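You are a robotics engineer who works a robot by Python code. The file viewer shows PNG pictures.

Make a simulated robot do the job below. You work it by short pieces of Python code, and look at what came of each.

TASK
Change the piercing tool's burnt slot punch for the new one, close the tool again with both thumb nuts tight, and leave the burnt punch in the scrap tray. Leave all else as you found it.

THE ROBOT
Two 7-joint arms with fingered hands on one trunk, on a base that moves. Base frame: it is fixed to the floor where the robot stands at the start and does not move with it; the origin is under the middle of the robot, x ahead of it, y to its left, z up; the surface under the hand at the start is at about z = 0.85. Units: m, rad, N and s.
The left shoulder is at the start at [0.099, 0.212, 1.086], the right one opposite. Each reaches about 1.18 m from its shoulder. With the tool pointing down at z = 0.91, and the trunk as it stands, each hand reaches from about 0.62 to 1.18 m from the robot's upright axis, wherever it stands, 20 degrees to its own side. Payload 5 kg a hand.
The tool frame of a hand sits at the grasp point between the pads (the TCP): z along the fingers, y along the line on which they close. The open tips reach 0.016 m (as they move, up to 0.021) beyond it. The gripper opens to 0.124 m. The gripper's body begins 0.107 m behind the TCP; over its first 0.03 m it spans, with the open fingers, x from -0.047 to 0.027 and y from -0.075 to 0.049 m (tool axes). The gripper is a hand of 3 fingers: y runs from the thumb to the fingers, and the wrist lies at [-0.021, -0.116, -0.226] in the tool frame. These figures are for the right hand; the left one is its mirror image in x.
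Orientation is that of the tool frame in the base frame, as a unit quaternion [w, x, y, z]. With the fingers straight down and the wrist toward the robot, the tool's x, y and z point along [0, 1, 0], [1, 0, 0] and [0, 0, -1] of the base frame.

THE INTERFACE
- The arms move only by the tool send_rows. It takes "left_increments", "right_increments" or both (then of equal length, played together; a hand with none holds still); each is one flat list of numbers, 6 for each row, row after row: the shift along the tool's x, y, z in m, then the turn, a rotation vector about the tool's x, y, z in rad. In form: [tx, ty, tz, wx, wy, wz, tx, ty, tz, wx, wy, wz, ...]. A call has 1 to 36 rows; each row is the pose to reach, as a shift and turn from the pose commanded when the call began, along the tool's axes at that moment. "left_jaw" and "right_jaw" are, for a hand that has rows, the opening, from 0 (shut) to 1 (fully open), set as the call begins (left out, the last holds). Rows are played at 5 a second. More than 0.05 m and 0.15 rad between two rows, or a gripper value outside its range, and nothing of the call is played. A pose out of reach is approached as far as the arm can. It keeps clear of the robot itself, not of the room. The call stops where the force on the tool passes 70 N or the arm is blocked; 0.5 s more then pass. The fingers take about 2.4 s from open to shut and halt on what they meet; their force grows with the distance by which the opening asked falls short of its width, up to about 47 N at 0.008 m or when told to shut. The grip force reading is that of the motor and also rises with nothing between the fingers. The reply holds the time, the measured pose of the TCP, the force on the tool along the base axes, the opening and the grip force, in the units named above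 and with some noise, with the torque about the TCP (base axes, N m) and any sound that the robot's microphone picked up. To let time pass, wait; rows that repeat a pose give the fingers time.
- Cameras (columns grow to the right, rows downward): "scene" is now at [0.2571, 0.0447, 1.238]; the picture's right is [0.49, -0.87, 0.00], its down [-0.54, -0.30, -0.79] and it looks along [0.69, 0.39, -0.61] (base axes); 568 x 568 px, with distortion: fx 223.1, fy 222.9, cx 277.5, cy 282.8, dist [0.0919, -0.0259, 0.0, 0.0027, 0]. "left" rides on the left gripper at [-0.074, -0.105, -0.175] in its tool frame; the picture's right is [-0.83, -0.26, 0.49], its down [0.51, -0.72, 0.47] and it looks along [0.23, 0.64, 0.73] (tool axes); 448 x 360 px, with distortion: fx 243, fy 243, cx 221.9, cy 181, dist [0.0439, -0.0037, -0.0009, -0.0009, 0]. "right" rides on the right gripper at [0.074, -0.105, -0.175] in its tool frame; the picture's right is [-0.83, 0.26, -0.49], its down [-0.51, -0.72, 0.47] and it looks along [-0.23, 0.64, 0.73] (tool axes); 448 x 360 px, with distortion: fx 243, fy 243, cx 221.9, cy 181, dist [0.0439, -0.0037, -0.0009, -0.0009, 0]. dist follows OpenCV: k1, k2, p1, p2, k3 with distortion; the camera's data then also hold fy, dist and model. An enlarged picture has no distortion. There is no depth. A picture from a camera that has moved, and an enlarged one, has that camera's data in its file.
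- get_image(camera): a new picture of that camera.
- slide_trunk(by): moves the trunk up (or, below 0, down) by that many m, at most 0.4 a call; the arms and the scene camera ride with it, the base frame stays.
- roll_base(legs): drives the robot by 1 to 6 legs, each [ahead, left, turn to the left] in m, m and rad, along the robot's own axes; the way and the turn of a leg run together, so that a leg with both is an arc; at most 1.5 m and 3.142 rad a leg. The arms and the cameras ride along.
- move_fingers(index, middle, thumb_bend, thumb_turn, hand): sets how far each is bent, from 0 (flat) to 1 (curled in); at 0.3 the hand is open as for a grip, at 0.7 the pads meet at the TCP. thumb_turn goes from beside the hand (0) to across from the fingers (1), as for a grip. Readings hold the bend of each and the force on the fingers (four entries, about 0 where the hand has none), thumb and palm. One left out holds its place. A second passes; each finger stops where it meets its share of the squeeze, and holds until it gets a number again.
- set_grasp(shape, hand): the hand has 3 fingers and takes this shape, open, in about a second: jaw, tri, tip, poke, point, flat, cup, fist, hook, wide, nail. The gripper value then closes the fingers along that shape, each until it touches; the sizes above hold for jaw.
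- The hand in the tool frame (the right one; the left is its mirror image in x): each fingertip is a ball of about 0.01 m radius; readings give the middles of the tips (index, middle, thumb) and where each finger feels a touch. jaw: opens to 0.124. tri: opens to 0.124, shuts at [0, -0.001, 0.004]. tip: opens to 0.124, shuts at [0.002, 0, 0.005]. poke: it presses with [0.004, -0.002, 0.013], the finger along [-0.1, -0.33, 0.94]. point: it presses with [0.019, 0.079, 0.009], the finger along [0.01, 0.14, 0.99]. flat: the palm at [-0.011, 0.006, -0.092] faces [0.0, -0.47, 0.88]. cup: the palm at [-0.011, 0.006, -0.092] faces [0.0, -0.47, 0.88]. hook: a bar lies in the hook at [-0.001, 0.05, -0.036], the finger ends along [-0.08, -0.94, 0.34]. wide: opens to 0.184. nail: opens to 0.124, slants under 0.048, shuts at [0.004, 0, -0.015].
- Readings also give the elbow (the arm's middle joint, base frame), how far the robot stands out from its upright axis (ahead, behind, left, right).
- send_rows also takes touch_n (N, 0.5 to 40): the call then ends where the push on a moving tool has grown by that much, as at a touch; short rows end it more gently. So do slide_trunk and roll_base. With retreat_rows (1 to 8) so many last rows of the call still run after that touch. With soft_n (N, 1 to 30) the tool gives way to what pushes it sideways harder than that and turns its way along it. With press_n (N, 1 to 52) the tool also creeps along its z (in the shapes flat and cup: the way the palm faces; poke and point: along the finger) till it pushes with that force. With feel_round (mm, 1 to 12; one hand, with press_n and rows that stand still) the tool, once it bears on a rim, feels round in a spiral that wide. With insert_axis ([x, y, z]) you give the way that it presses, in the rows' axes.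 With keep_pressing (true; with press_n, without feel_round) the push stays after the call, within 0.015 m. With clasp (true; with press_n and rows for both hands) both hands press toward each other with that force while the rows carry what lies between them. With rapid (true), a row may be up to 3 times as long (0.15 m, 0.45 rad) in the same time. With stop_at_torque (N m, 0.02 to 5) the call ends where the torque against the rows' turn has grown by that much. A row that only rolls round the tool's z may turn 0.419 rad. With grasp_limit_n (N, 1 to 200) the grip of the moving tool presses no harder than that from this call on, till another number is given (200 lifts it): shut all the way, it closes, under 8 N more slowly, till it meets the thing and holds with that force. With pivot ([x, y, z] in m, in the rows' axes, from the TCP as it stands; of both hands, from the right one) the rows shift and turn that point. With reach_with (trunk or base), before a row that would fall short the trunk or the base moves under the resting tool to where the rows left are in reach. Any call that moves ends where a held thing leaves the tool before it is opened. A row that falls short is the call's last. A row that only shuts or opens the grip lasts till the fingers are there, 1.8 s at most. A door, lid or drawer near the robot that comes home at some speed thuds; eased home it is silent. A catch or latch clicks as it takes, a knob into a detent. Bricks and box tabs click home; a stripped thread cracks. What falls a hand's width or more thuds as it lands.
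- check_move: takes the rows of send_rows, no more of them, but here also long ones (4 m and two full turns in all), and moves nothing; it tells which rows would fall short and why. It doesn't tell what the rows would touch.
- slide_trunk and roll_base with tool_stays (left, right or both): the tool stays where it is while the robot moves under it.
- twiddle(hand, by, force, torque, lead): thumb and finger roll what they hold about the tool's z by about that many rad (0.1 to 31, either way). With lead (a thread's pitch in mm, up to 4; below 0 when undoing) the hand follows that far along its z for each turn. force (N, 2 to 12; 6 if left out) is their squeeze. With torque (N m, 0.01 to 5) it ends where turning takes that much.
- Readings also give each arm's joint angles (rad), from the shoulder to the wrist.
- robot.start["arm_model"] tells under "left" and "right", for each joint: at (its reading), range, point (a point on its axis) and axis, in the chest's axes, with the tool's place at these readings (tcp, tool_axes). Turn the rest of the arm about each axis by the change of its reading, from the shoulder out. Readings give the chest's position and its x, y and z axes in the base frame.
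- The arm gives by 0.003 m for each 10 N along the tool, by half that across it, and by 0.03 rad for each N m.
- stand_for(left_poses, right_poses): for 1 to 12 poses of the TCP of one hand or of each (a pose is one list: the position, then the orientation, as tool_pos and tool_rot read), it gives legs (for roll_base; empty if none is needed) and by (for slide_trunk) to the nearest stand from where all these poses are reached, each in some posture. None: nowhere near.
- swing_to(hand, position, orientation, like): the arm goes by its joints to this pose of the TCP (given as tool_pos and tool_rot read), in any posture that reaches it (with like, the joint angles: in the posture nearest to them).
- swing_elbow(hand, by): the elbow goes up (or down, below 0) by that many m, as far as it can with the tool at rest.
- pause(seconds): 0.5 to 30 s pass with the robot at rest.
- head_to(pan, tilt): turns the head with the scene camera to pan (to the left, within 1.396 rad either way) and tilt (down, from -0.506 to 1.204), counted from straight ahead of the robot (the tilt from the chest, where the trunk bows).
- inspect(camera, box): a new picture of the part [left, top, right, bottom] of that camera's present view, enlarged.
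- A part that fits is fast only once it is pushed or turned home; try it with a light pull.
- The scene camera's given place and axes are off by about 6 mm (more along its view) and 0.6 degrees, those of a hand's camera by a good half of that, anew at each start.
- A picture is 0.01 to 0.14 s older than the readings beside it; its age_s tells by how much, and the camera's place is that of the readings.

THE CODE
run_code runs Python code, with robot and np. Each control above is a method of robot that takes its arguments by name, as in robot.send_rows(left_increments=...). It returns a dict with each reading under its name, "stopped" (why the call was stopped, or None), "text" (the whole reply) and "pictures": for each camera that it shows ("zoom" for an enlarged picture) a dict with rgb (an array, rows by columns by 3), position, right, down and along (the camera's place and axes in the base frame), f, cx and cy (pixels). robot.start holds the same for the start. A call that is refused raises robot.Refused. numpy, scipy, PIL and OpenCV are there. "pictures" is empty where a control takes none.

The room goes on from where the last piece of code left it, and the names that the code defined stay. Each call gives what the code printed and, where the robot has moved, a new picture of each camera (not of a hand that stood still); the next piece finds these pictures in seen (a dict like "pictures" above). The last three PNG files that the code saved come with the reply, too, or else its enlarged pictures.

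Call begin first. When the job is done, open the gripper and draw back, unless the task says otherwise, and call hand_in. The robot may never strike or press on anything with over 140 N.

Request:
begin()

```text
The code runs in /workdir/runs/start0.
time_s: 0.0
left_tool_pos: [0.3917, 0.5775, 1.0939]
left_tool_rot: [0.0, 0.707, 0.707, -0.001]
left_ft_force: [-0.9, -0.5, -0.1]
left_moment: [0.02, 0.0, 0.0]
left_finger_gap: 0.1236
left_finger_force: 0.0
left_shape: jaw
left_bend: [0.3, 0.3, 0.3, 0.97]
left_finger forces: [0.0, 0.1, 0.0, 0.1, 0.0, 0.1]
left_fingertips: [[-0.0092, 0.0714, 0.0035], [0.0155, 0.0714, 0.0046], [0.0002, -0.0723, 0.0018]]
left_joint angles: [0.187, 1.183, 1.429, 2.196, 1.606, -1.923, 0.257]
left_elbow: [0.041, 0.6675, 0.9491]
right_tool_pos: [0.6993, 0.0649, 1.1184]
right_tool_rot: [0.0, 0.707, 0.707, 0.001]
right_ft_force: [0.9, 0.2, 0.3]
right_moment: [0.03, 0.01, -0.01]
right_finger_gap: 0.1235
right_finger_force: 0.0
right_shape: jaw
right_bend: [0.3, 0.3, 0.3, 0.97]
right_finger forces: [0.1, 0.1, 0.0, 0.1, 0.0, 0.1]
right_fingertips: [[0.0087, 0.0704, 0.0039], [-0.0159, 0.0705, 0.0051], [-0.0008, -0.0718, 0.0018]]
right_joint angles: [2.218, 0.321, -1.009, 1.868, 1.045, -2.011, 1.253]
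right_elbow: [0.5633, -0.3326, 1.1094]
trunk travel left (down, up): [-0.275, 0.288]
robot x, y, heading: [0.0003, 0.0009, -0.0]
stands out: [0.796, 0.297, 0.74, 0.419]
chest position: [0.0832, -0.0, 1.0976]
chest axes: [[0.8074, 0.0, -0.59], [0.0, 1.0, 0.0], [0.59, 0.0, 0.8074]]
head pan, tilt: [0.513, 0.663]
at 0 s; pictures: scene, right, left
```

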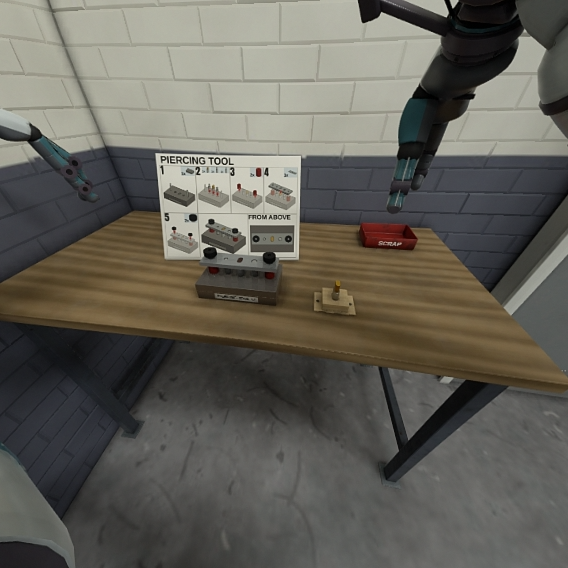

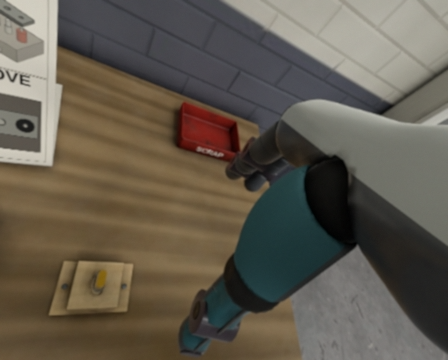

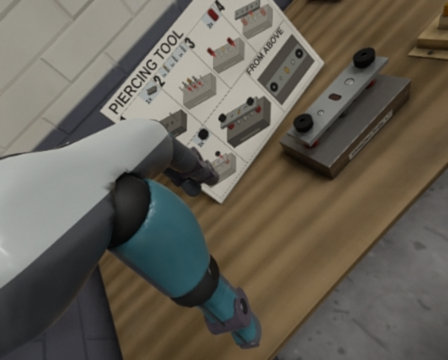

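```python
from PIL import Image
import cv2
def save(p,name,scale=1):
    im=Image.fromarray(p['rgb'] if isinstance(p,dict) else p)
    if scale!=1: im=im.resize((int(im.width*scale),int(im.height*scale)),Image.LANCZOS)
    im.save(name)
r=robot.inspect(camera='scene',box=[150,140,310,270]); z1=r['pictures']['zoom']; save(z1,'a.png'); print(z1['rgb'].shape, {k:v for k,v in z1.items() if k!='rgb'})
r=robot.inspect(camera='scene',box=[190,230,290,320]); z2=r['pictures']['zoom']; save(z2,'b.png')
r=robot.inspect(camera='scene',box=[300,265,370,325]); z3=r['pictures']['zoom']; save(z3,'c.png')
print(r['text'])
print(robot.start.keys())
print(robot.start['arm_model'])
for k,p in robot.start['pictures'].items(): print(k,{a:b for a,b in p.items() if a!='rgb'})
```

```text
(568, 568, 3) {'position': array([0.2571, 0.0447, 1.238 ]), 'right': array([ 0.4915, -0.8709,  0.    ]), 'down': array([-0.5356, -0.3023, -0.7885]), 'along': array([ 0.6867,  0.3876, -0.615 ]), 'f': 806.3, 'cx': 450.9, 'cy': 556.6, 'age_s': 0.027}
8.29 times; it has an f, cx and cy of its own
dict_keys(['stopped', 'text', 'time_s', 'left_tool_pos', 'left_tool_rot', 'left_ft_force', 'left_moment', 'left_finger_gap', 'left_finger_force', 'left_shape', 'left_bend', 'left_finger forces', 'left_fingertips', 'left_joint angles', 'left_elbow', 'right_tool_pos', 'right_tool_rot', 'right_ft_force', 'right_moment', 'right_finger_gap', 'right_finger_force', 'right_shape', 'right_bend', 'right_finger forces', 'right_fingertips', 'right_joint angles', 'right_elbow', 'trunk travel left (down, up)', 'robot x, y, heading', 'stands out', 'chest position', 'chest axes', 'head pan, tilt', 'pictures', 'arm_model'])
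{'left': {'at': [0.1871, 1.18298, 1.4289, 2.19562, 1.6057, -1.92265, 0.25621], 'range': [[-1.15192, 2.96706], [-0.40143, 2.56563], [-2.56563, 2.56563], [0.03491, 2.51327], [-2.86234, 2.86234], [-2.00713, 2.00713], [-3.00197, 3.00197]], 'point': [[0.02, 0.128, 0.0], [0.02, 0.2117, 0.0], [0.0301, 0.3446, -0.0533], [0.0525, 0.668, -0.1445], [0.0445, 0.6693, 0.0011], [0.0244, 0.5978, 0.2921], [0.0771, 0.5978, 0.2761]], 'axis': [[0.0, -1.0, 0.0], [0.9826, 0.0, 0.186], [-0.0703, -0.9257, 0.3716], [0.997, -0.0535, 0.0555], [0.0667, 0.2379, -0.969], [-0.0734, -0.9674, -0.2425], [-0.9571, 0.0, 0.2898]], 'slides': [False, False, False, False, False, False, False], 'tcp': [0.251, 0.5765, 0.1783], 'tool_axes': [[0.0, 1.0, 0.0], [0.8074, 0.0, 0.59], [0.59, 0.0, -0.8074]]}, 'right': {'at': [2.21779, 0.32166, -1.00863, 1.86768, 1.0451, -2.00992, 1.25402], 'range': [[-1.15192, 2.96706], [-0.40143, 2.56563], [-2.56563, 2.56563], [0.03491, 2.51327], [-2.86234, 2.86234], [-2.00713, 2.00713], [-3.00197, 3.00197]], 'point': [[0.02, -0.1279, 0.0], [0.02, -0.2117, 0.0], [0.1286, -0.2571, 0.0821], [0.3783, -0.3342, 0.2946], [0.3573, -0.2151, 0.3761], [0.2598, 0.0432, 0.4943], [0.3124, 0.0432, 0.4783]], 'axis': [[0.0, -1.0, 0.0], [0.6028, 0.0, -0.7979], [0.757, -0.3162, 0.5719], [-0.6445, -0.5058, 0.5735], [-0.3246, 0.86, 0.3937], [0.2754, -0.3122, 0.9092], [0.957, -0.0004, -0.2901]], 'slides': [False, False, False, False, False, False, False], 'tcp': [0.4863, 0.0645, 0.3805], 'tool_axes': [[0.0006, 1.0, 0.0005], [0.8076, -0.0008, 0.5897], [0.5897, 0.0001, -0.8076]]}}
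scene {'position': array([0.2571, 0.0447, 1.238 ]), 'right': array([ 0.4915, -0.8709,  0.    ]), 'down': array([-0.5356, -0.3023, -0.7885]), 'along': array([ 0.6867,  0.3876, -0.615 ]), 'f': 223.1, 'cx': 277.5, 'cy': 282.8, 'fy': 222.9, 'dist': array([ 0.0919, -0.0259,  0.    ,  0.0027,  0.    ]), 'model': 'radial', 'age_s': 0.027}
right {'position': array([0.5943, 0.1381, 1.2916]), 'right': array([ 0.2627, -0.8308,  0.4908]), 'down': array([-0.7216, -0.5068, -0.4715]), 'along': array([ 0.6405, -0.2303, -0.7327]), 'f': 243.0, 'cx': 221.9, 'cy': 181.0, 'fy': 243.0, 'dist': array([ 0.0439, -0.0037, -0.0009, -0.0009,  0.    ]), 'model': 'radial', 'age_s': 0.043}
left {'position': array([0.2857, 0.5033, 1.2684]), 'right': array([-0.2648, -0.8285, -0.4935]), 'down': array([-0.7205,  0.5101, -0.4697]), 'along': array([ 0.6409,  0.2311, -0.732 ]), 'f': 243.0, 'cx': 221.9, 'cy': 181.0, 'fy': 243.0, 'dist': array([ 0.0439, -0.0037, -0.0009, -0.0009,  0.    ]), 'model': 'radial', 'age_s': 0.04}
at 0 s; pictures: a.png, b.png, c.png
```

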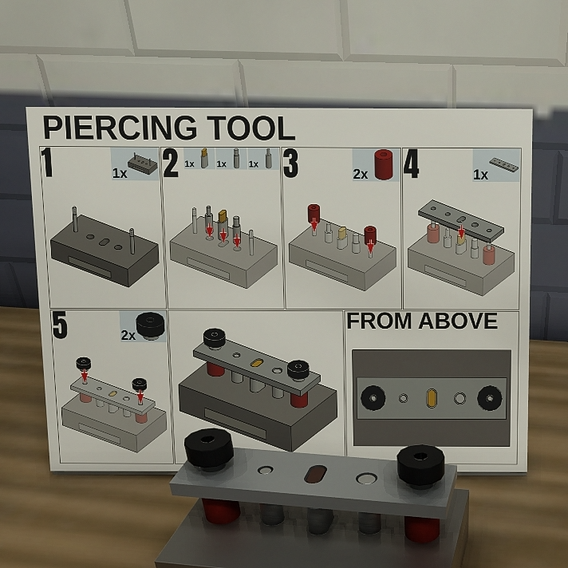

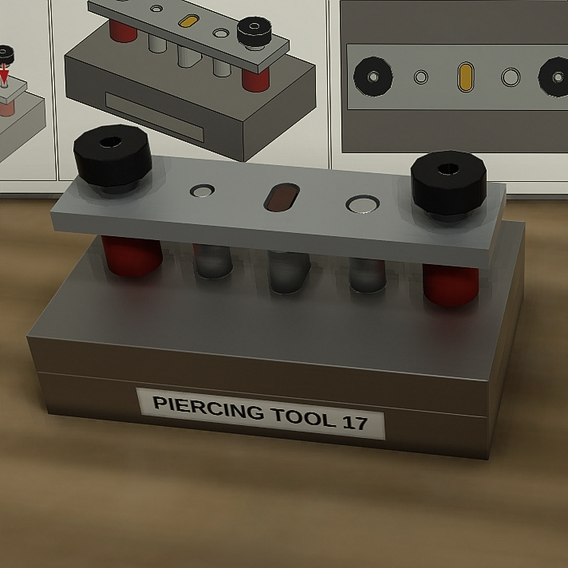

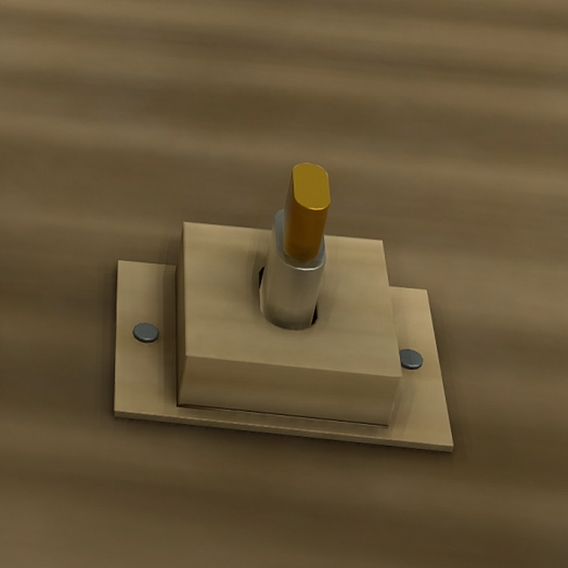

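```python
r=robot.inspect(camera='scene',box=[155,163,235,215]); save(r['pictures']['zoom'],'a.png',1.5)
r=robot.inspect(camera='scene',box=[225,163,305,215]); save(r['pictures']['zoom'],'b.png',1.5)
r=robot.inspect(camera='scene',box=[195,210,305,265]); save(r['pictures']['zoom'],'c.png',1.5)
```

```text
at 0 s; pictures: a.png, b.png, c.png
```

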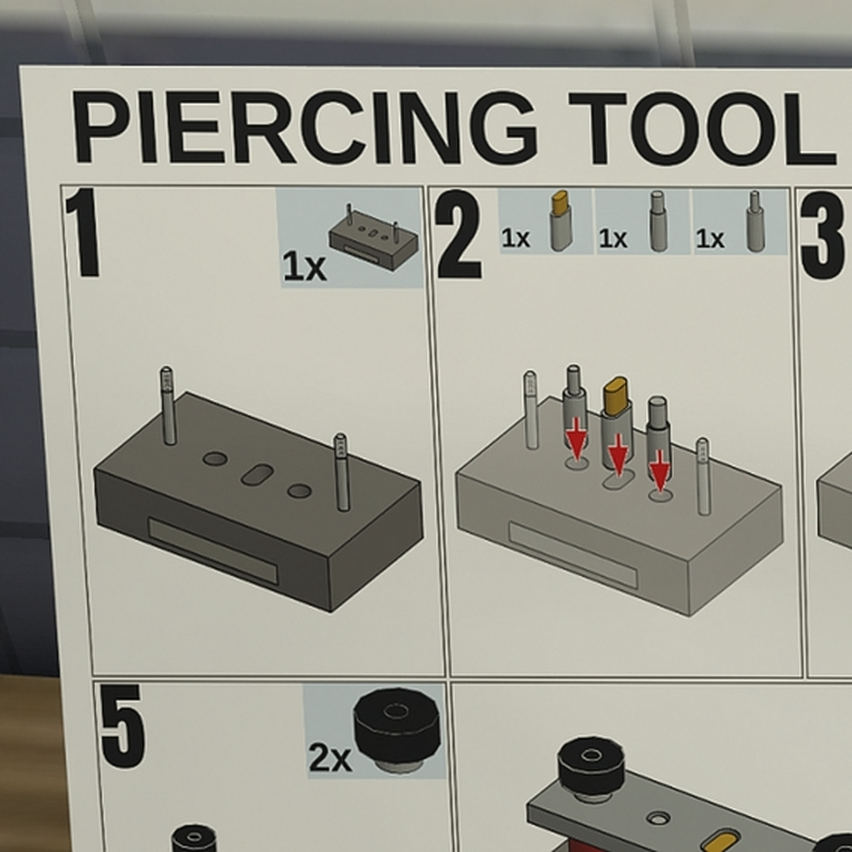

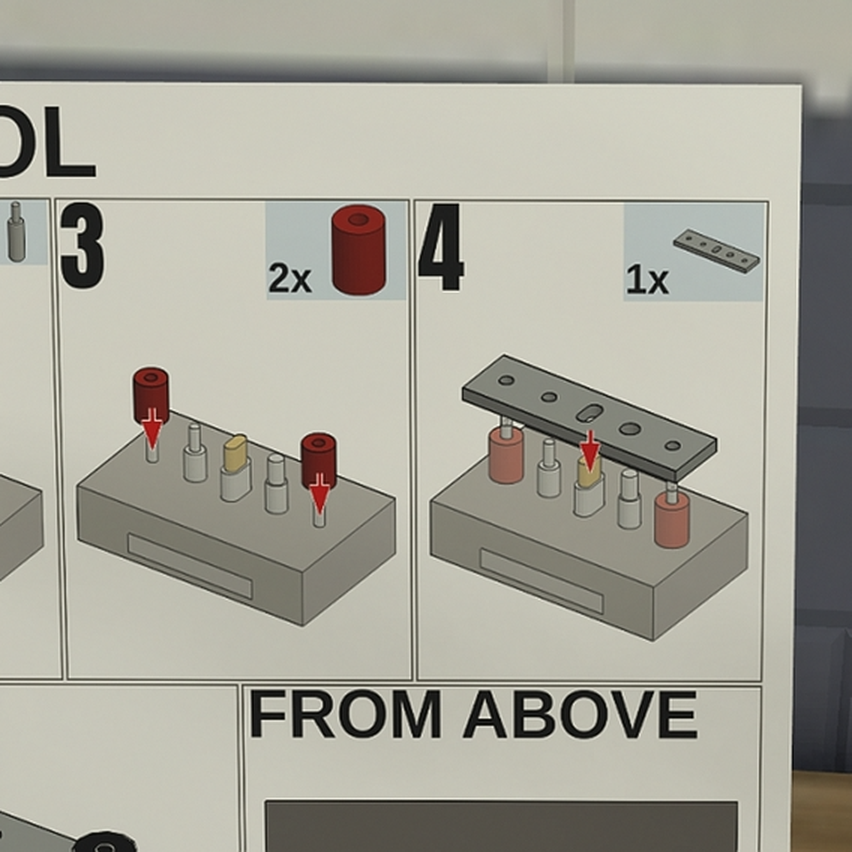

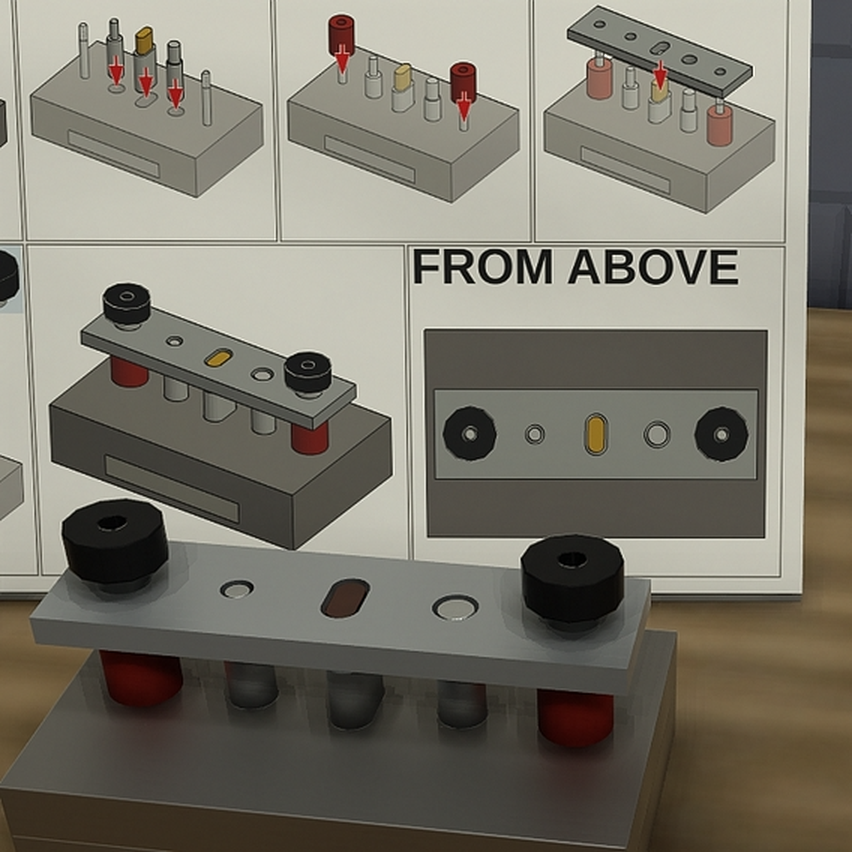

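```python
from scipy.spatial.transform import Rotation as Rot
np.set_printoptions(precision=4,suppress=True,linewidth=160)
def K(p): return np.array([[p['f'],0,p['cx']],[0,p.get('fy',p['f']),p['cy']],[0,0,1.]])
def Rc(p): return np.array([p['right'],p['down'],p['along']]).T
def ray(p,u,v):
    if 'dist' in p and p['dist'] is not None:
        x=cv2.undistortPoints(np.array([[[u,v]]],float),K(p),np.array(p['dist'],float))[0,0]
    else: x=np.array([(u-p['cx'])/p['f'],(v-p['cy'])/p['f']])
    d=Rc(p)@np.array([x[0],x[1],1]); return np.array(p['position']),d/np.linalg.norm(d)
def onz(p,u,v,z):
    o,d=ray(p,u,v); return o+d*(z-o[2])/d[2]
def proj(p,P):
    P=np.atleast_2d(P).astype(float); c=(P-p['position'])@Rc(p)
    dist=np.array(p['dist'],float) if 'dist' in p else np.zeros(5)
    return cv2.projectPoints(c,np.zeros(3),np.zeros(3),K(p),dist)[0][:,0].squeeze()
def tri(*obs):
    A=np.zeros((3,3));b=np.zeros(3);R=[]
    for p,u,v in obs:
        o,d=ray(p,u,v);M=np.eye(3)-np.outer(d,d);A+=M;b+=M@o;R.append((o,M))
    X=np.linalg.solve(A,b); return X,np.array([np.linalg.norm(M@(X-o)) for o,M in R])
def zoom(cam,box,name=None,scale=1):
    p=robot.inspect(camera=cam,box=[int(round(b)) for b in box])['pictures']['zoom']
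    if name: save(p,name,scale)
    return p
zl=zoom('left',[270,35,430,185],'a.png'); print(zl['rgb'].shape)
zr=zoom('right',[40,240,150,330],'b.png')
S=robot.start['pictures']
print('nutL',tri((z2,112,141),(S['left'],303,121)))
print('nutR',tri((z2,449,169),(S['left'],364,55)))
print('new',tri((z3,311,185),(S['right'],101,278)))
print('tray',tri((S['scene'],390,243),(S['right'],210,152)))
for uv in [(0,318),(568,392),(132,211),(430,228)]: print(uv,onz(S['scene'],*uv,0.85))
for uv in [(47,413),(490,459)]: print(uv,onz(z2,*uv,0.85))
for uv in [(115,415),(452,449),(118,262),(428,290)]: print(uv,onz(z3,*uv,0.85))
```

```text
(358, 448, 3)
nutL (array([0.5939, 0.4324, 0.9529]), array([0.0098, 0.0098]))
nutR (array([0.6482, 0.2931, 0.9515]), array([0.0095, 0.0095]))
new (array([0.6671, 0.1263, 0.9283]), array([0.0046, 0.0046]))
tray (array([1.0138, 0.0582, 0.8821]), array([0.0044, 0.0044]))
(0, 318) [0.2758 0.7649 0.85  ]
(568, 392) [ 0.6698 -0.2704  0.85  ]
(132, 211) [0.827  1.1267 0.85  ]
(430, 228) [ 1.2836 -0.056   0.85  ]
(47, 413) [0.5352 0.4364 0.85  ]
(490, 459) [0.6081 0.2461 0.85  ]
(115, 415) [0.6373 0.1578 0.85  ]
(452, 449) [0.6722 0.0681 0.85  ]
(118, 262) [0.7025 0.1833 0.85  ]
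(428, 290) [0.7381 0.0924 0.85  ]
at 0 s; pictures: a.png, b.png
```

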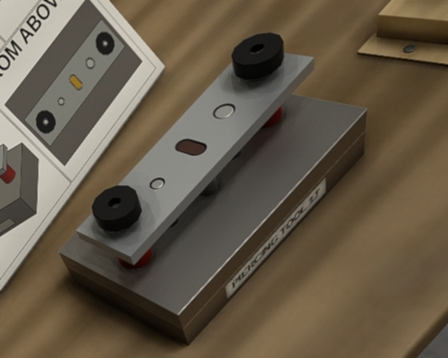

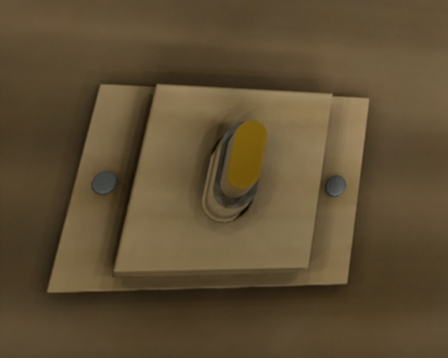

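```python
def q2R(q): return Rot.from_quat([q[1],q[2],q[3],q[0]]).as_matrix()
def R2q(R):
    q=Rot.from_matrix(R).as_quat(); return [float(q[3]),float(q[0]),float(q[1]),float(q[2])]
R0=np.array([[0,1,0],[1,0,0],[0,0,-1.]]).T
def Rdown(deg): return Rot.from_euler('z',deg,degrees=True).as_matrix()@R0
for uv in [(165,260),(299,260)]: print('card bottom',onz(S['scene'],*uv,0.85))
print('card TR',tri((S['scene'],300,156),(S['left'],245,-25)))
def P(p,deg): return list(map(float,p))+R2q(Rdown(deg))
L=[P([0.59,0.43,0.94],21),P([0.645,0.29,0.94],21),P([0.62,0.36,1.05],21),P([0.62,0.36,0.9],21),P([0.55,0.55,0.86],21)]
Rr=[P([0.62,0.36,0.92],21),P([0.68,0.125,0.91],21),P([0.68,0.125,1.02],21),P([0.62,0.36,1.02],21),P([1.05,0.06,0.88],21)]
print(robot.stand_for(left_poses=L,right_poses=Rr)['text'])
print(robot.stand_for(left_poses=L+Rr[:4])['text'])
xs=[]
for i in range(6):
    r=robot.pause(seconds=0.5); xs.append(list(r['left_tool_pos'])+list(r['left_tool_rot'])+list(r['left_ft_force']))
print(np.array(xs)); print(r['text'])
```

```text
card bottom [0.6169 0.6598 0.85  ]
card bottom [0.8295 0.2877 0.85  ]
card TR (array([0.9236, 0.3586, 1.0929]), array([0.0302, 0.0302]))
legs: [[0.075, 0.0, 0.0], [0.0, 0.0, 0.262]]
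by: 0.0
legs: []
by: 0.0
[[ 0.3916  0.5775  1.0938  0.      0.707   0.707  -0.001  -0.2     0.     -0.6   ]
 [ 0.3916  0.5775  1.0938  0.      0.707   0.707  -0.001  -0.4     1.2     0.    ]
 [ 0.3917  0.5775  1.0939  0.      0.707   0.707  -0.001  -0.8    -0.5    -0.1   ]
 [ 0.3917  0.5775  1.0939  0.      0.707   0.707  -0.001  -0.2    -0.7     0.2   ]
 [ 0.3916  0.5775  1.0939  0.      0.707   0.707  -0.001   0.4     0.      0.6   ]
 [ 0.3916  0.5775  1.0938  0.      0.707   0.707  -0.001   0.7    -0.1    -0.6   ]]
time_s: 3.1
left_tool_pos: [0.3916, 0.5775, 1.0938]
left_tool_rot: [0.0, 0.707, 0.707, -0.001]
left_ft_force: [0.7, -0.1, -0.6]
left_mean force: [0.16, -0.25, -0.13]
left_moment: [-0.02, 0.01, 0.0]
left_finger_gap: 0.1236
left_finger_force: 0.1
left_shape: jaw
left_bend: [0.3, 0.3, 0.3, 0.97]
left_finger forces: [0.1, 0.0, 0.1, 0.1, 0.0, 0.1]
left_fingertips: [[-0.0092, 0.0714, 0.0035], [0.0155, 0.0714, 0.0046], [0.0002, -0.0723, 0.0018]]
left_joint angles: [0.187, 1.183, 1.429, 2.196, 1.606, -1.923, 0.257]
left_elbow: [0.041, 0.6675, 0.9491]
right_tool_pos: [0.6993, 0.0649, 1.1184]
right_tool_rot: [0.0, 0.707, 0.707, 0.001]
right_ft_force: [0.7, -0.2, -0.7]
right_mean force: [-0.12, 0.12, 0.32]
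right_moment: [-0.02, 0.02, 0.01]
right_finger_gap: 0.1235
right_finger_force: 0.1
right_shape: jaw
right_bend: [0.3, 0.3, 0.3, 0.97]
right_finger forces: [0.1, 0.0, 0.1, 0.0, 0.0, 0.0]
right_fingertips: [[0.0087, 0.0704, 0.0039], [-0.0159, 0.0705, 0.0051], [-0.0008, -0.0718, 0.0018]]
right_joint angles: [2.218, 0.321, -1.009, 1.868, 1.045, -2.011, 1.253]
right_elbow: [0.5633, -0.3326, 1.1094]
trunk travel left (down, up): [-0.275, 0.288]
robot x, y, heading: [0.0003, 0.0009, -0.0]
stands out: [0.796, 0.297, 0.74, 0.419]
chest position: [0.0832, -0.0, 1.0976]
chest axes: [[0.8074, 0.0, -0.59], [0.0, 1.0, 0.0], [0.59, 0.0, 0.8074]]
head pan, tilt: [0.513, 0.663]
at 3 s; pictures: scene
```

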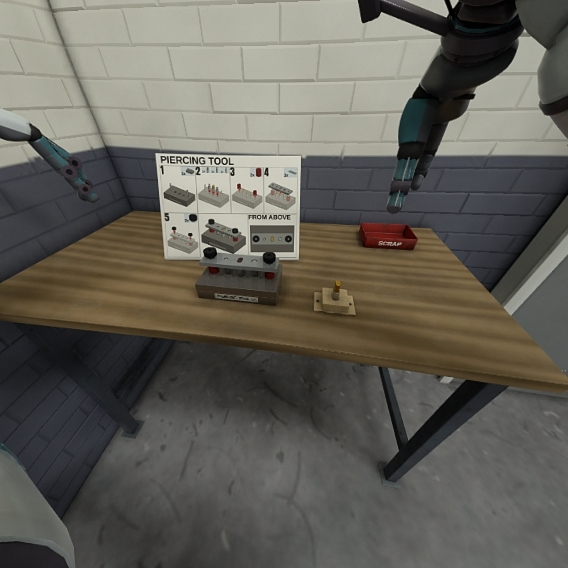

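```python
r=robot.head_to(pan=1.3,tilt=0.5); pL=r['pictures']['scene']; save(pL,'a.png',1.5)
r=robot.head_to(pan=-0.7,tilt=0.6); pR=r['pictures']['scene']; save(pR,'b.png',1.5)
r=robot.head_to(pan=0.45,tilt=0.663)
```

```text
Traceback (most recent call last):
  File "code5", line 2, in <module>
    r=robot.head_to(pan=1.3,tilt=0.5); pL=r['pictures']['scene']; save(pL,'a.png',1.5)
                                          ~~~~~~~~~~~~~^^^^^^^^^
KeyError: 'scene'
at 5 s; pictures: scene
```

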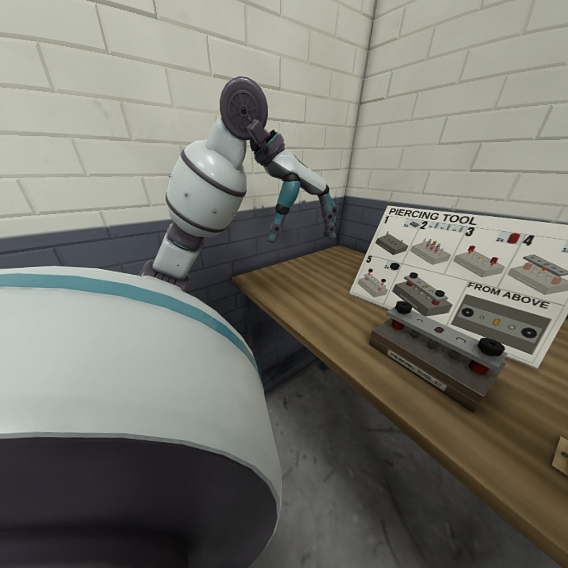

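```python
p=seen['scene']; pL=p
th=np.radians(21); n=np.array([np.cos(th),np.sin(th),0]); t=np.array([-np.sin(th),np.cos(th),0]); ez=np.array([0,0,1.])
def nt(P): P=np.array(P); return np.array([P@n,P@t,P[2]])
def W(a,b,z): return a*n+b*t+z*ez
for uv in [(232,278),(338,245)]: print('table corner',nt(onz(p,*uv,0.85)))
print('wall/floor',nt(onz(p,268,400,0)), nt(onz(S['scene'],95,470,0)),nt(onz(S['scene'],130,395,0)))
print('card TL',nt(tri((p,387,205),(S['scene'],156,154))[0]))
last={}
def upd(r):
    global last; last=r; return r
def now():
    return upd(robot.pause(seconds=0.5))
def pose(h,r=None):
    r=r or last; q=np.array(r[h+'_tool_rot'],float); return np.array(r[h+'_tool_pos'],float),q2R(q/np.linalg.norm(q))
def rows_to(p0,Ra,p1,Rb,step=0.03,rstep=0.1,hold=0):
    dp=Ra.T@(np.array(p1)-p0); rv=Rot.from_matrix(Ra.T@Rb).as_rotvec()
    N=max(1,int(np.ceil(max(np.linalg.norm(dp)/step,np.linalg.norm(rv)/rstep))))
    rows=[np.r_[dp*k/N,rv*k/N] for k in range(1,N+1)]+[np.r_[dp,rv]]*hold
    return [float(x) for x in np.concatenate(rows)]
def brief(h,r=None):
    r=r or last; p,R=pose(h,r)
    print(h,'t=%.0f'%r['time_s'],'ntz',nt(p),'yaw %.1f'%np.degrees(np.arctan2(R[1,1],R[0,1])),'tilt',np.round(np.degrees([R[:,2]@n,R[:,2]@t]),2),'F',r.get(h+'_mean force',r[h+'_ft_force']),'M',r[h+'_moment'],'gap',r[h+'_finger_gap'],'ff',r[h+'_finger_force'],'stop',r['stopped'])
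def extra(r):
    keys=[k for k in r if k not in('text','pictures')]
    for l in r['text'].split('\n'):
        if not l.startswith(('left_','right_','time_s','trunk travel','robot x','stands out','chest ','head pan')): print('  >',l)
def move(h,p1,Rb=None,step=0.03,rstep=0.1,hold=0,jaw=None,quiet=False,**kw):
    p0,Ra=pose(h)
    if Rb is None: Rb=Ra
    a={h+'_increments':rows_to(p0,Ra,p1,Rb,step,rstep,hold)}
    if jaw is not None: a[h+'_jaw']=jaw
    r=upd(robot.send_rows(**a,**kw))
    if not quiet: brief(h); extra(r)
    return r
def chk(h,p1,Rb):
    p0,Ra=pose(h); print(robot.check_move(**{h+'_increments':rows_to(p0,Ra,p1,Rb,0.04,0.12)})['text'])
upd(robot.head_to(pan=0.5,tilt=0.663))
print(nt(pose('left')[0]),nt(pose('right')[0]))
chk('left',W(0.66,0.25,1.05),Rdown(21))
chk('right',W(0.68,-0.15,1.05),Rdown(21))
```

```text
table corner [0.5426 0.7424 0.85  ]
table corner [1.1751 0.7515 0.85  ]
wall/floor [0.6828 0.7285 0.    ] [0.4459 0.7567 0.    ] [0.7459 0.8206 0.    ]
card TL [1.0249 0.4554 1.1066]
[0.5725 0.3988 1.0938] [ 0.6761 -0.19    1.1184]
every row is in reach
left fingertips at the last pose, as now bent (base frame): [[0.595, 0.486, 1.046], [0.586, 0.509, 1.045], [0.458, 0.443, 1.048]]
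every row is in reach
right fingertips at the last pose, as now bent (base frame): [[0.752, 0.137, 1.046], [0.761, 0.114, 1.045], [0.622, 0.077, 1.048]]
at 6 s; pictures: scene
```

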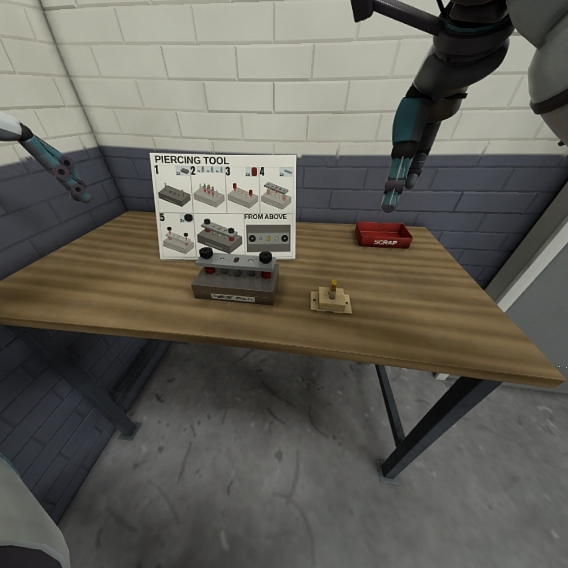

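```python
r=move('left',W(0.67,0.24,1.04),Rdown(21)); print(r['left_joint angles'],nt(r['left_elbow']),r['chest position'])
r=move('right',W(0.68,-0.25,1.05),Rdown(21)); print(r['right_joint angles'],nt(r['right_elbow']),r['chest position'])
```

```text
left t=8 ntz [0.6675 0.2392 1.0405] yaw 20.7 tilt [0.28 0.19] F [-0.3, -0.2, 0.4] M [-0.04, 0.0, -0.03] gap 0.1237 ff 0.0 stop None
  > left joints allow a turn about the tool's z of: [3.84, -0.698]
[-0.019, 1.499, 1.173, 2.318, 1.321, -1.653, 0.97] [0.3477 0.6041 1.0763] [0.0828, 0.0012, 1.0978]
right t=9 ntz [ 0.6786 -0.2515  1.0499] yaw 20.9 tilt [ 0.19 -0.28] F [-0.5, -1.2, -0.8] M [0.01, 0.04, -0.02] gap 0.1235 ff 0.0 stop None
  > right joints allow a turn about the tool's z of: [2.443, -3.491]
[2.152, 0.559, -1.087, 1.946, 1.154, -1.635, 0.897] [ 0.3321 -0.5955  1.0833] [0.0836, -0.0001, 1.0976]
at 9 s; pictures: scene, right, left
```

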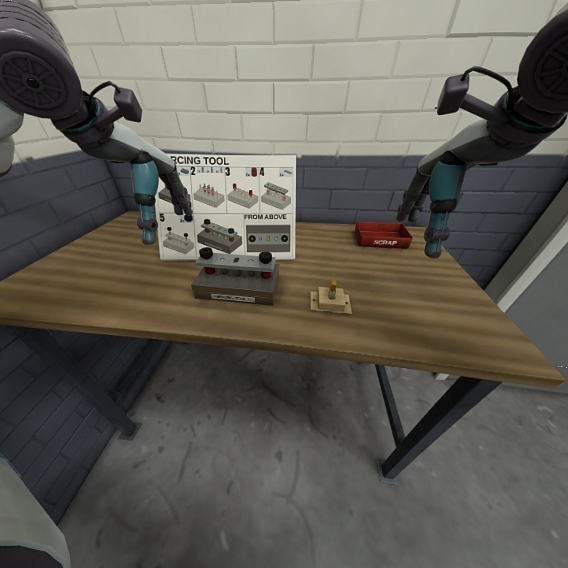

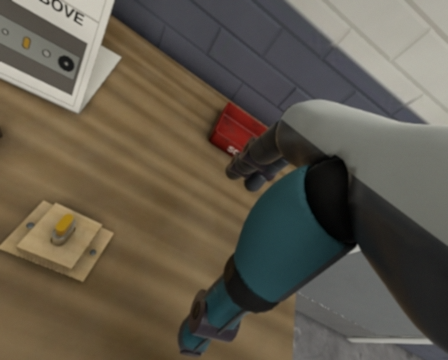

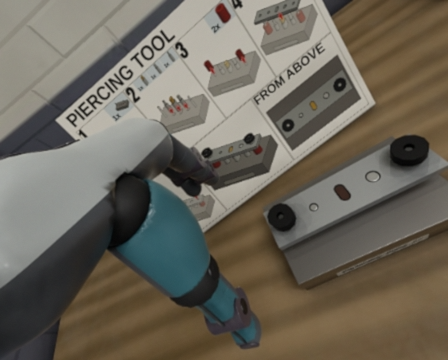

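```python
def Rt(yaw,tx=0,ty=0): return Rdown(yaw)@Rot.from_euler('xy',[tx,ty],degrees=True).as_matrix()
def go(h,p1,Rb=None,hold=2,**kw):
    now(); return move(h,p1,Rb,hold=hold,**kw)
def snap(cam): return robot.get_image(camera=cam)['pictures'][cam]
VL=[]
def view(h,p,R,lst):
    r=go(h,p,R,hold=3); now(); pic=snap(h); lst.append(pic); print('   elbow',nt(r[h+'_elbow']),r[h+'_joint angles']); return pic
now(); VL.append(snap('left'))
for p_,R_ in [(W(0.68,0.20,1.02),Rt(21)),(W(0.68,0.18,1.03),Rt(50)),(W(0.66,0.16,1.04),Rt(75)),(W(0.68,0.2,1.03),Rt(35,-20,0))]:
    view('left',p_,R_,VL)
save(np.vstack([np.hstack([v['rgb'] for v in VL[1:3]]),np.hstack([v['rgb'] for v in VL[3:5]])]),'a.png')
```

```text
left t=12 ntz [0.6807 0.2    1.0189] yaw 20.6 tilt [0.09 0.06] F [-0.04, -0.4, -0.09] M [-0.04, -0.01, 0.01] gap 0.1237 ff 0.0 stop None
  > left joints allow a turn about the tool's z of: [4.014, -2.269]
   elbow [0.3705 0.5953 1.1037] [-0.056, 1.58, 1.112, 2.33, 1.286, -1.583, 1.077]
left t=14 ntz [0.6801 0.1798 1.0301] yaw 49.9 tilt [-0.09  0.08] F [0.11, -0.08, 0.13] M [0.0, 0.0, -0.03] gap 0.1237 ff 0.2 stop None
  > left joints allow a turn about the tool's z of: [4.538, -1.571]
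   elbow [0.4257 0.5546 1.1818] [-0.065, 1.794, 1.068, 2.32, 1.299, -1.834, 1.688]
left t=17 ntz [0.6591 0.161  1.0389] yaw 75.3 tilt [-0.1   0.05] F [-0.43, 0.25, 0.05] M [0.01, 0.0, 0.03] gap 0.1237 ff 0.1 stop None
  > left joints allow a turn about the tool's z of: [5.061, -1.047]
   elbow [0.4488 0.5025 1.2748] [0.094, 2.021, 0.853, 2.276, 1.532, -1.937, 2.22]
left t=20 ntz [0.6795 0.1936 1.0331] yaw 39.5 tilt [16.85  5.14] F [-0.3, 1.3, 0.6] M [0.01, -0.01, 0.04] gap 0.1237 ff 0.0 stop None
  > left hand out of reach, approached as far as the arm can: row 8 (row 8: joint 4 at its end (1 is at the shoulder); short by 0.004 m and 0.087 rad)
  > left joints allow a turn about the tool's z of: [4.538, -1.222]
   elbow [0.3802 0.5849 1.1685] [0.452, 1.723, 0.506, 2.51, 0.962, -1.702, 1.59]
at 21 s; pictures: scene, left, a.png
```

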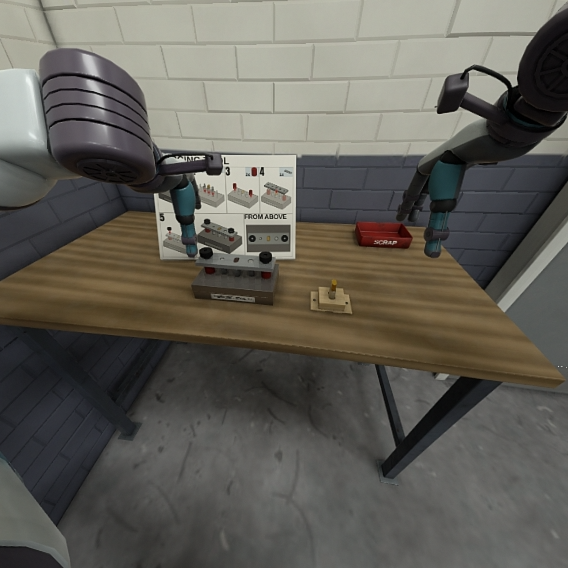

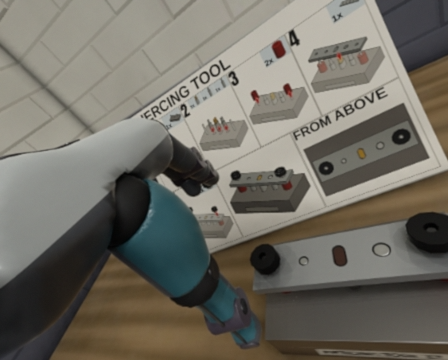

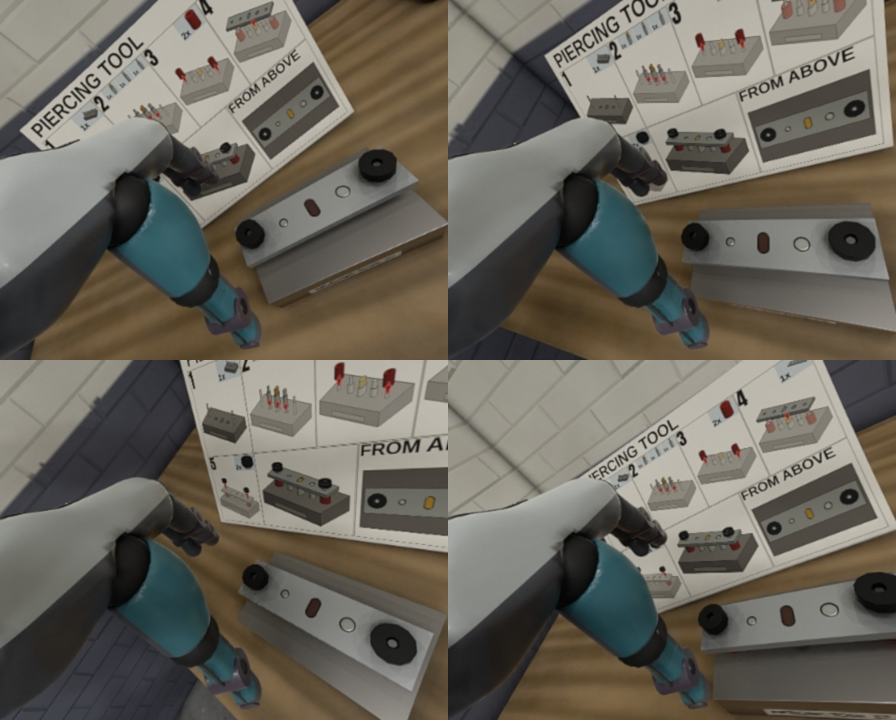

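```python
for p_,R_ in [(W(0.70,0.15,1.03),Rt(25,0,15)),(W(0.70,0.14,1.03),Rt(0,0,0)),(W(0.70,0.17,1.02),Rt(10,10,-15)),(W(0.70,0.20,1.01),Rt(25,0,-20))]:
    view('left',p_,R_,VL)
save(np.vstack([np.hstack([v['rgb'] for v in VL[5:7]]),np.hstack([v['rgb'] for v in VL[7:9]])]),'a.png')
```

```text
left t=23 ntz [0.6992 0.1494 1.0307] yaw 25.1 tilt [-1.12 14.87] F [0.21, -0.09, -0.16] M [0.02, 0.05, -0.03] gap 0.1237 ff 0.0 stop None
  > left joints allow a turn about the tool's z of: [4.014, -1.745]
   elbow [0.4184 0.5096 1.3051] [0.291, 2.054, 0.579, 2.272, 1.354, -1.511, 1.309]
left t=26 ntz [0.7003 0.1404 1.0297] yaw -0.0 tilt [ 0.26 -0.01] F [-0.17, -0.42, 0.08] M [0.02, 0.01, 0.0] gap 0.1237 ff 0.0 stop None
  > left joints allow a turn about the tool's z of: [3.665, -2.443]
   elbow [0.3845 0.5807 1.1745] [0.386, 1.73, 0.592, 2.248, 1.449, -1.269, 0.805]
left t=29 ntz [0.7001 0.1696 1.0205] yaw 7.6 tilt [-12.6  -12.62] F [-0.07, -0.16, 0.1] M [0.01, 0.0, 0.0] gap 0.1237 ff 0.1 stop None
  > left joints allow a turn about the tool's z of: [3.491, -2.793]
   elbow [0.3753 0.596  1.1171] [0.408, 1.607, 0.585, 2.126, 1.641, -1.344, 0.838]
left t=31 ntz [0.6998 0.2006 1.0104] yaw 24.9 tilt [  1.5  -19.51] F [-0.49, 0.35, 0.31] M [0.02, 0.02, 0.01] gap 0.1237 ff 0.1 stop None
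  > left joints allow a turn about the tool's z of: [2.967, -2.618]
   elbow [0.3485 0.5948 0.993 ] [0.44, 1.335, 0.679, 2.292, 1.29, -1.484, 1.114]
at 32 s; pictures: scene, left, a.png
```

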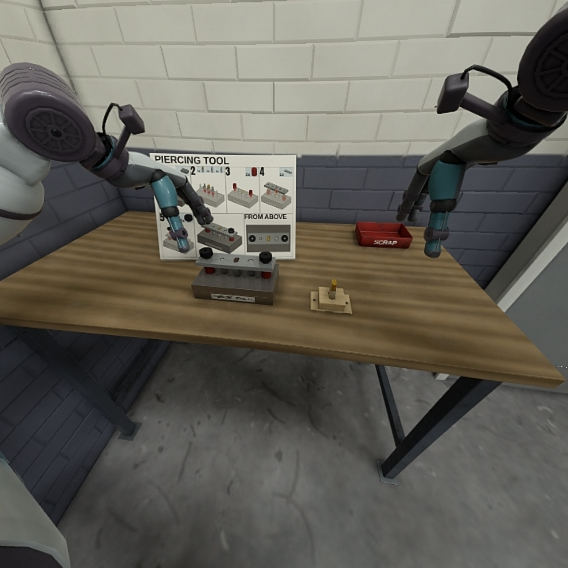

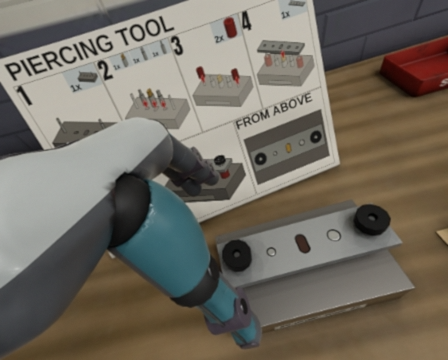

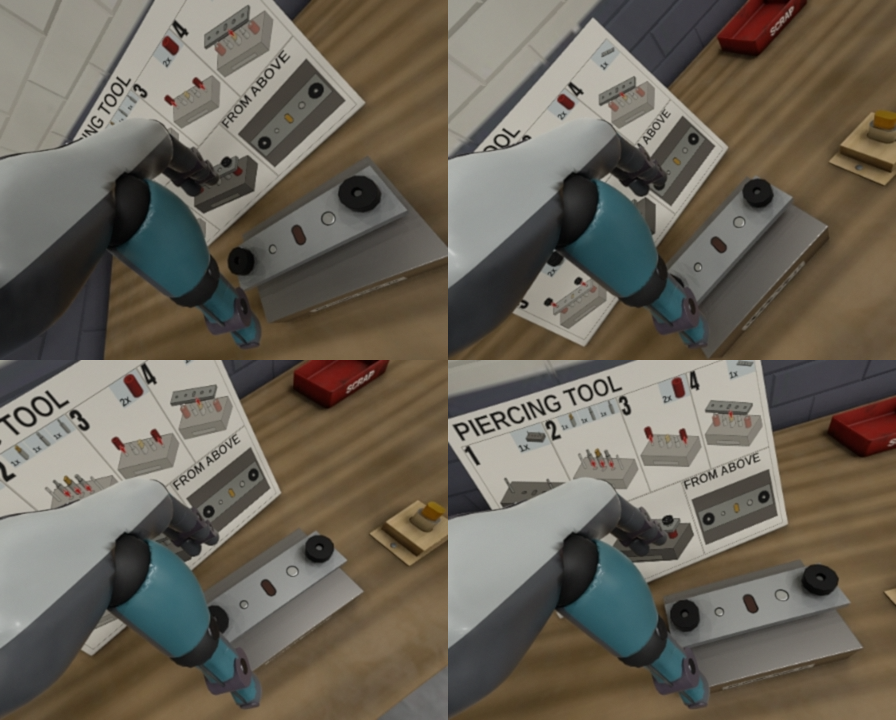

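```python
from scipy.optimize import least_squares
import itertools,pickle
def corr(p,x):
    q=dict(p); R=Rc(p); U,_,Vt=np.linalg.svd(R); R=U@Vt
    q['position']=np.array(p['position'])+R@x[:3]; R2=R@Rot.from_rotvec(x[3:6]).as_matrix()
    q['right'],q['down'],q['along']=R2[:,0],R2[:,1],R2[:,2]; return q
maskL=np.full((360,448),255,np.uint8)
cv2.fillPoly(maskL,[np.array([(0,150),(80,132),(130,110),(175,118),(225,165),(225,195),(205,205),(225,265),(255,295),(272,350),(230,360),(195,315),(160,295),(115,255),(108,360),(0,360)])],0)
maskR=maskL[:,::-1].copy()
sift=cv2.SIFT_create(contrastThreshold=0.02)
def feats(p,mask):
    g=cv2.resize(cv2.cvtColor(p['rgb'],cv2.COLOR_RGB2GRAY),None,fx=2,fy=2,interpolation=cv2.INTER_CUBIC)
    k,d=sift.detectAndCompute(g,cv2.resize(mask,None,fx=2,fy=2,interpolation=cv2.INTER_NEAREST))
    return (np.array([a.pt for a in k])-0.25+0.5)/2-0.5,d
def rays(p,uv):
    uv=np.asarray(uv,float).reshape(-1,1,2)
    x=cv2.undistortPoints(uv,K(p),np.array(p['dist'],float) if 'dist' in p else np.zeros(5))[:,0]
    d=np.c_[x,np.ones(len(x))]; return d/np.linalg.norm(d,axis=1)[:,None]
def matches(V,mask):
    F=[feats(p,mask) for p in V]; bf=cv2.BFMatcher(); out=[]
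    for i,j in itertools.combinations(range(len(V)),2):
        m=[a for a,b in bf.knnMatch(F[i][1],F[j][1],k=2) if a.distance<0.7*b.distance]
        if len(m)<8: continue
        out.append((i,j,rays(V[i],F[i][0][[a.queryIdx for a in m]]),rays(V[j],F[j][0][[a.trainIdx for a in m]])))
    return out
def epi(x,V,M):
    C=[corr(p,x) for p in V]; res=[]
    for i,j,a,b in M:
        A=a@Rc(C[i]).T;B=b@Rc(C[j]).T;bl=C[j]['position']-C[i]['position'];bl/=np.linalg.norm(bl)
        e=np.einsum('ij,ij->i',np.cross(A,bl),B); den=np.sqrt((np.cross(A,bl)**2).sum(1)+(np.cross(B,bl)**2).sum(1))
        res.append(243*e/den)
    return np.concatenate(res)
ML=matches(VL,maskL); print(len(ML),sum(len(m[2]) for m in ML))
sol=least_squares(lambda x:np.r_[epi(x,VL,ML),x[:3]/0.01,x[3:]/0.02],np.zeros(6),loss='cauchy',f_scale=0.4,x_scale=0.003)
e0=epi(np.zeros(6),VL,ML);e1=epi(sol.x,VL,ML); print(sol.x,np.median(abs(e0)),np.median(abs(e1)),np.sqrt(np.diag(np.linalg.inv(sol.jac.T@sol.jac)))*0.3)
xL=sol.x
def ortho(p,z,n0,n1,t0,t1,res=0.0005):
    ts=np.arange(t1,t0,-res); ns=np.arange(n1,n0,-res)
    T,N=np.meshgrid(ts,ns); Pp=N[...,None]*n+T[...,None]*t+z*ez
    uv=proj(p,Pp.reshape(-1,3)).reshape(N.shape+(2,)).astype(np.float32)
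    return cv2.remap(p['rgb'],uv[...,0],uv[...,1],cv2.INTER_CUBIC)
CL=[corr(p,xL) for p in VL]
hs=[(314,207),(284,223),(282,242),(285,234),(304,261),(272,249),(250,267),(244,244),(271,252)]
hb=[(373,177),(343,191),(353,244),(348,264),(381,250),(328,218),(291,222),(292,211),(334,235)]
print(nt(tri(*[(c,*u) for c,u in zip(CL,hs)])[0]),tri(*[(c,*u) for c,u in zip(CL,hs)])[1])
print(nt(tri(*[(c,*u) for c,u in zip(CL,hb)])[0]),tri(*[(c,*u) for c,u in zip(CL,hb)])[1])
```

```text
36 8001
[-0.0018 -0.0049 -0.001   0.0055  0.0101  0.0074] 0.7564222653844359 0.4309658054122633 [0.0002 0.0002 0.0002 0.0005 0.0006 0.0003]
[0.7035 0.1533 0.9389] [0.0007 0.0015 0.0004 0.0014 0.0003 0.0007 0.0016 0.0008 0.0016]
[0.7035 0.0824 0.9383] [0.0014 0.0019 0.0005 0.001  0.0008 0.0002 0.0017 0.0012 0.0013]
at 32 s; pictures: none, as the robot has not moved
```

```python
k=0
for i,j,a,b in ML:
    e=e1[k:k+len(a)];k+=len(a)
    if len(a)>150: print(i,j,len(a),np.round(np.median(e),2),np.round(np.median(abs(e)),2),end=' | ')
ims=[ortho(c,0.9386,0.665,0.745,0.0,0.23,0.0005) for c in CL]
ims.append(np.median(np.array(ims),axis=0).astype(np.uint8))
save(np.vstack([np.hstack(ims[i:i+2]) for i in range(0,10,2)]),'a.png')
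```

```text
0 1 472 -0.56 0.58 | 0 2 332 -0.04 0.16 | 0 3 165 0.05 0.23 | 0 4 342 -0.43 0.44 | 0 5 310 0.15 0.2 | 0 7 258 0.01 0.13 | 0 8 364 0.0 0.11 | 1 2 285 -0.07 0.16 | 1 4 306 0.39 0.41 | 1 5 341 0.53 0.57 | 1 6 175 -0.39 0.57 | 1 7 240 -0.98 1.03 | 1 8 363 -0.5 0.53 | 2 3 271 -0.03 0.2 | 2 4 292 0.24 0.3 | 2 5 238 0.28 0.39 | 2 7 156 -0.2 0.43 | 2 8 242 -0.14 0.22 | 4 5 358 0.57 0.61 | 4 7 157 -0.43 0.52 | 4 8 255 -0.37 0.4 | 5 7 155 0.05 0.11 | 5 8 236 0.2 0.26 | 6 8 154 -0.62 0.66 | 7 8 293 -0.25 0.33 |
at 32 s; pictures: a.png
```

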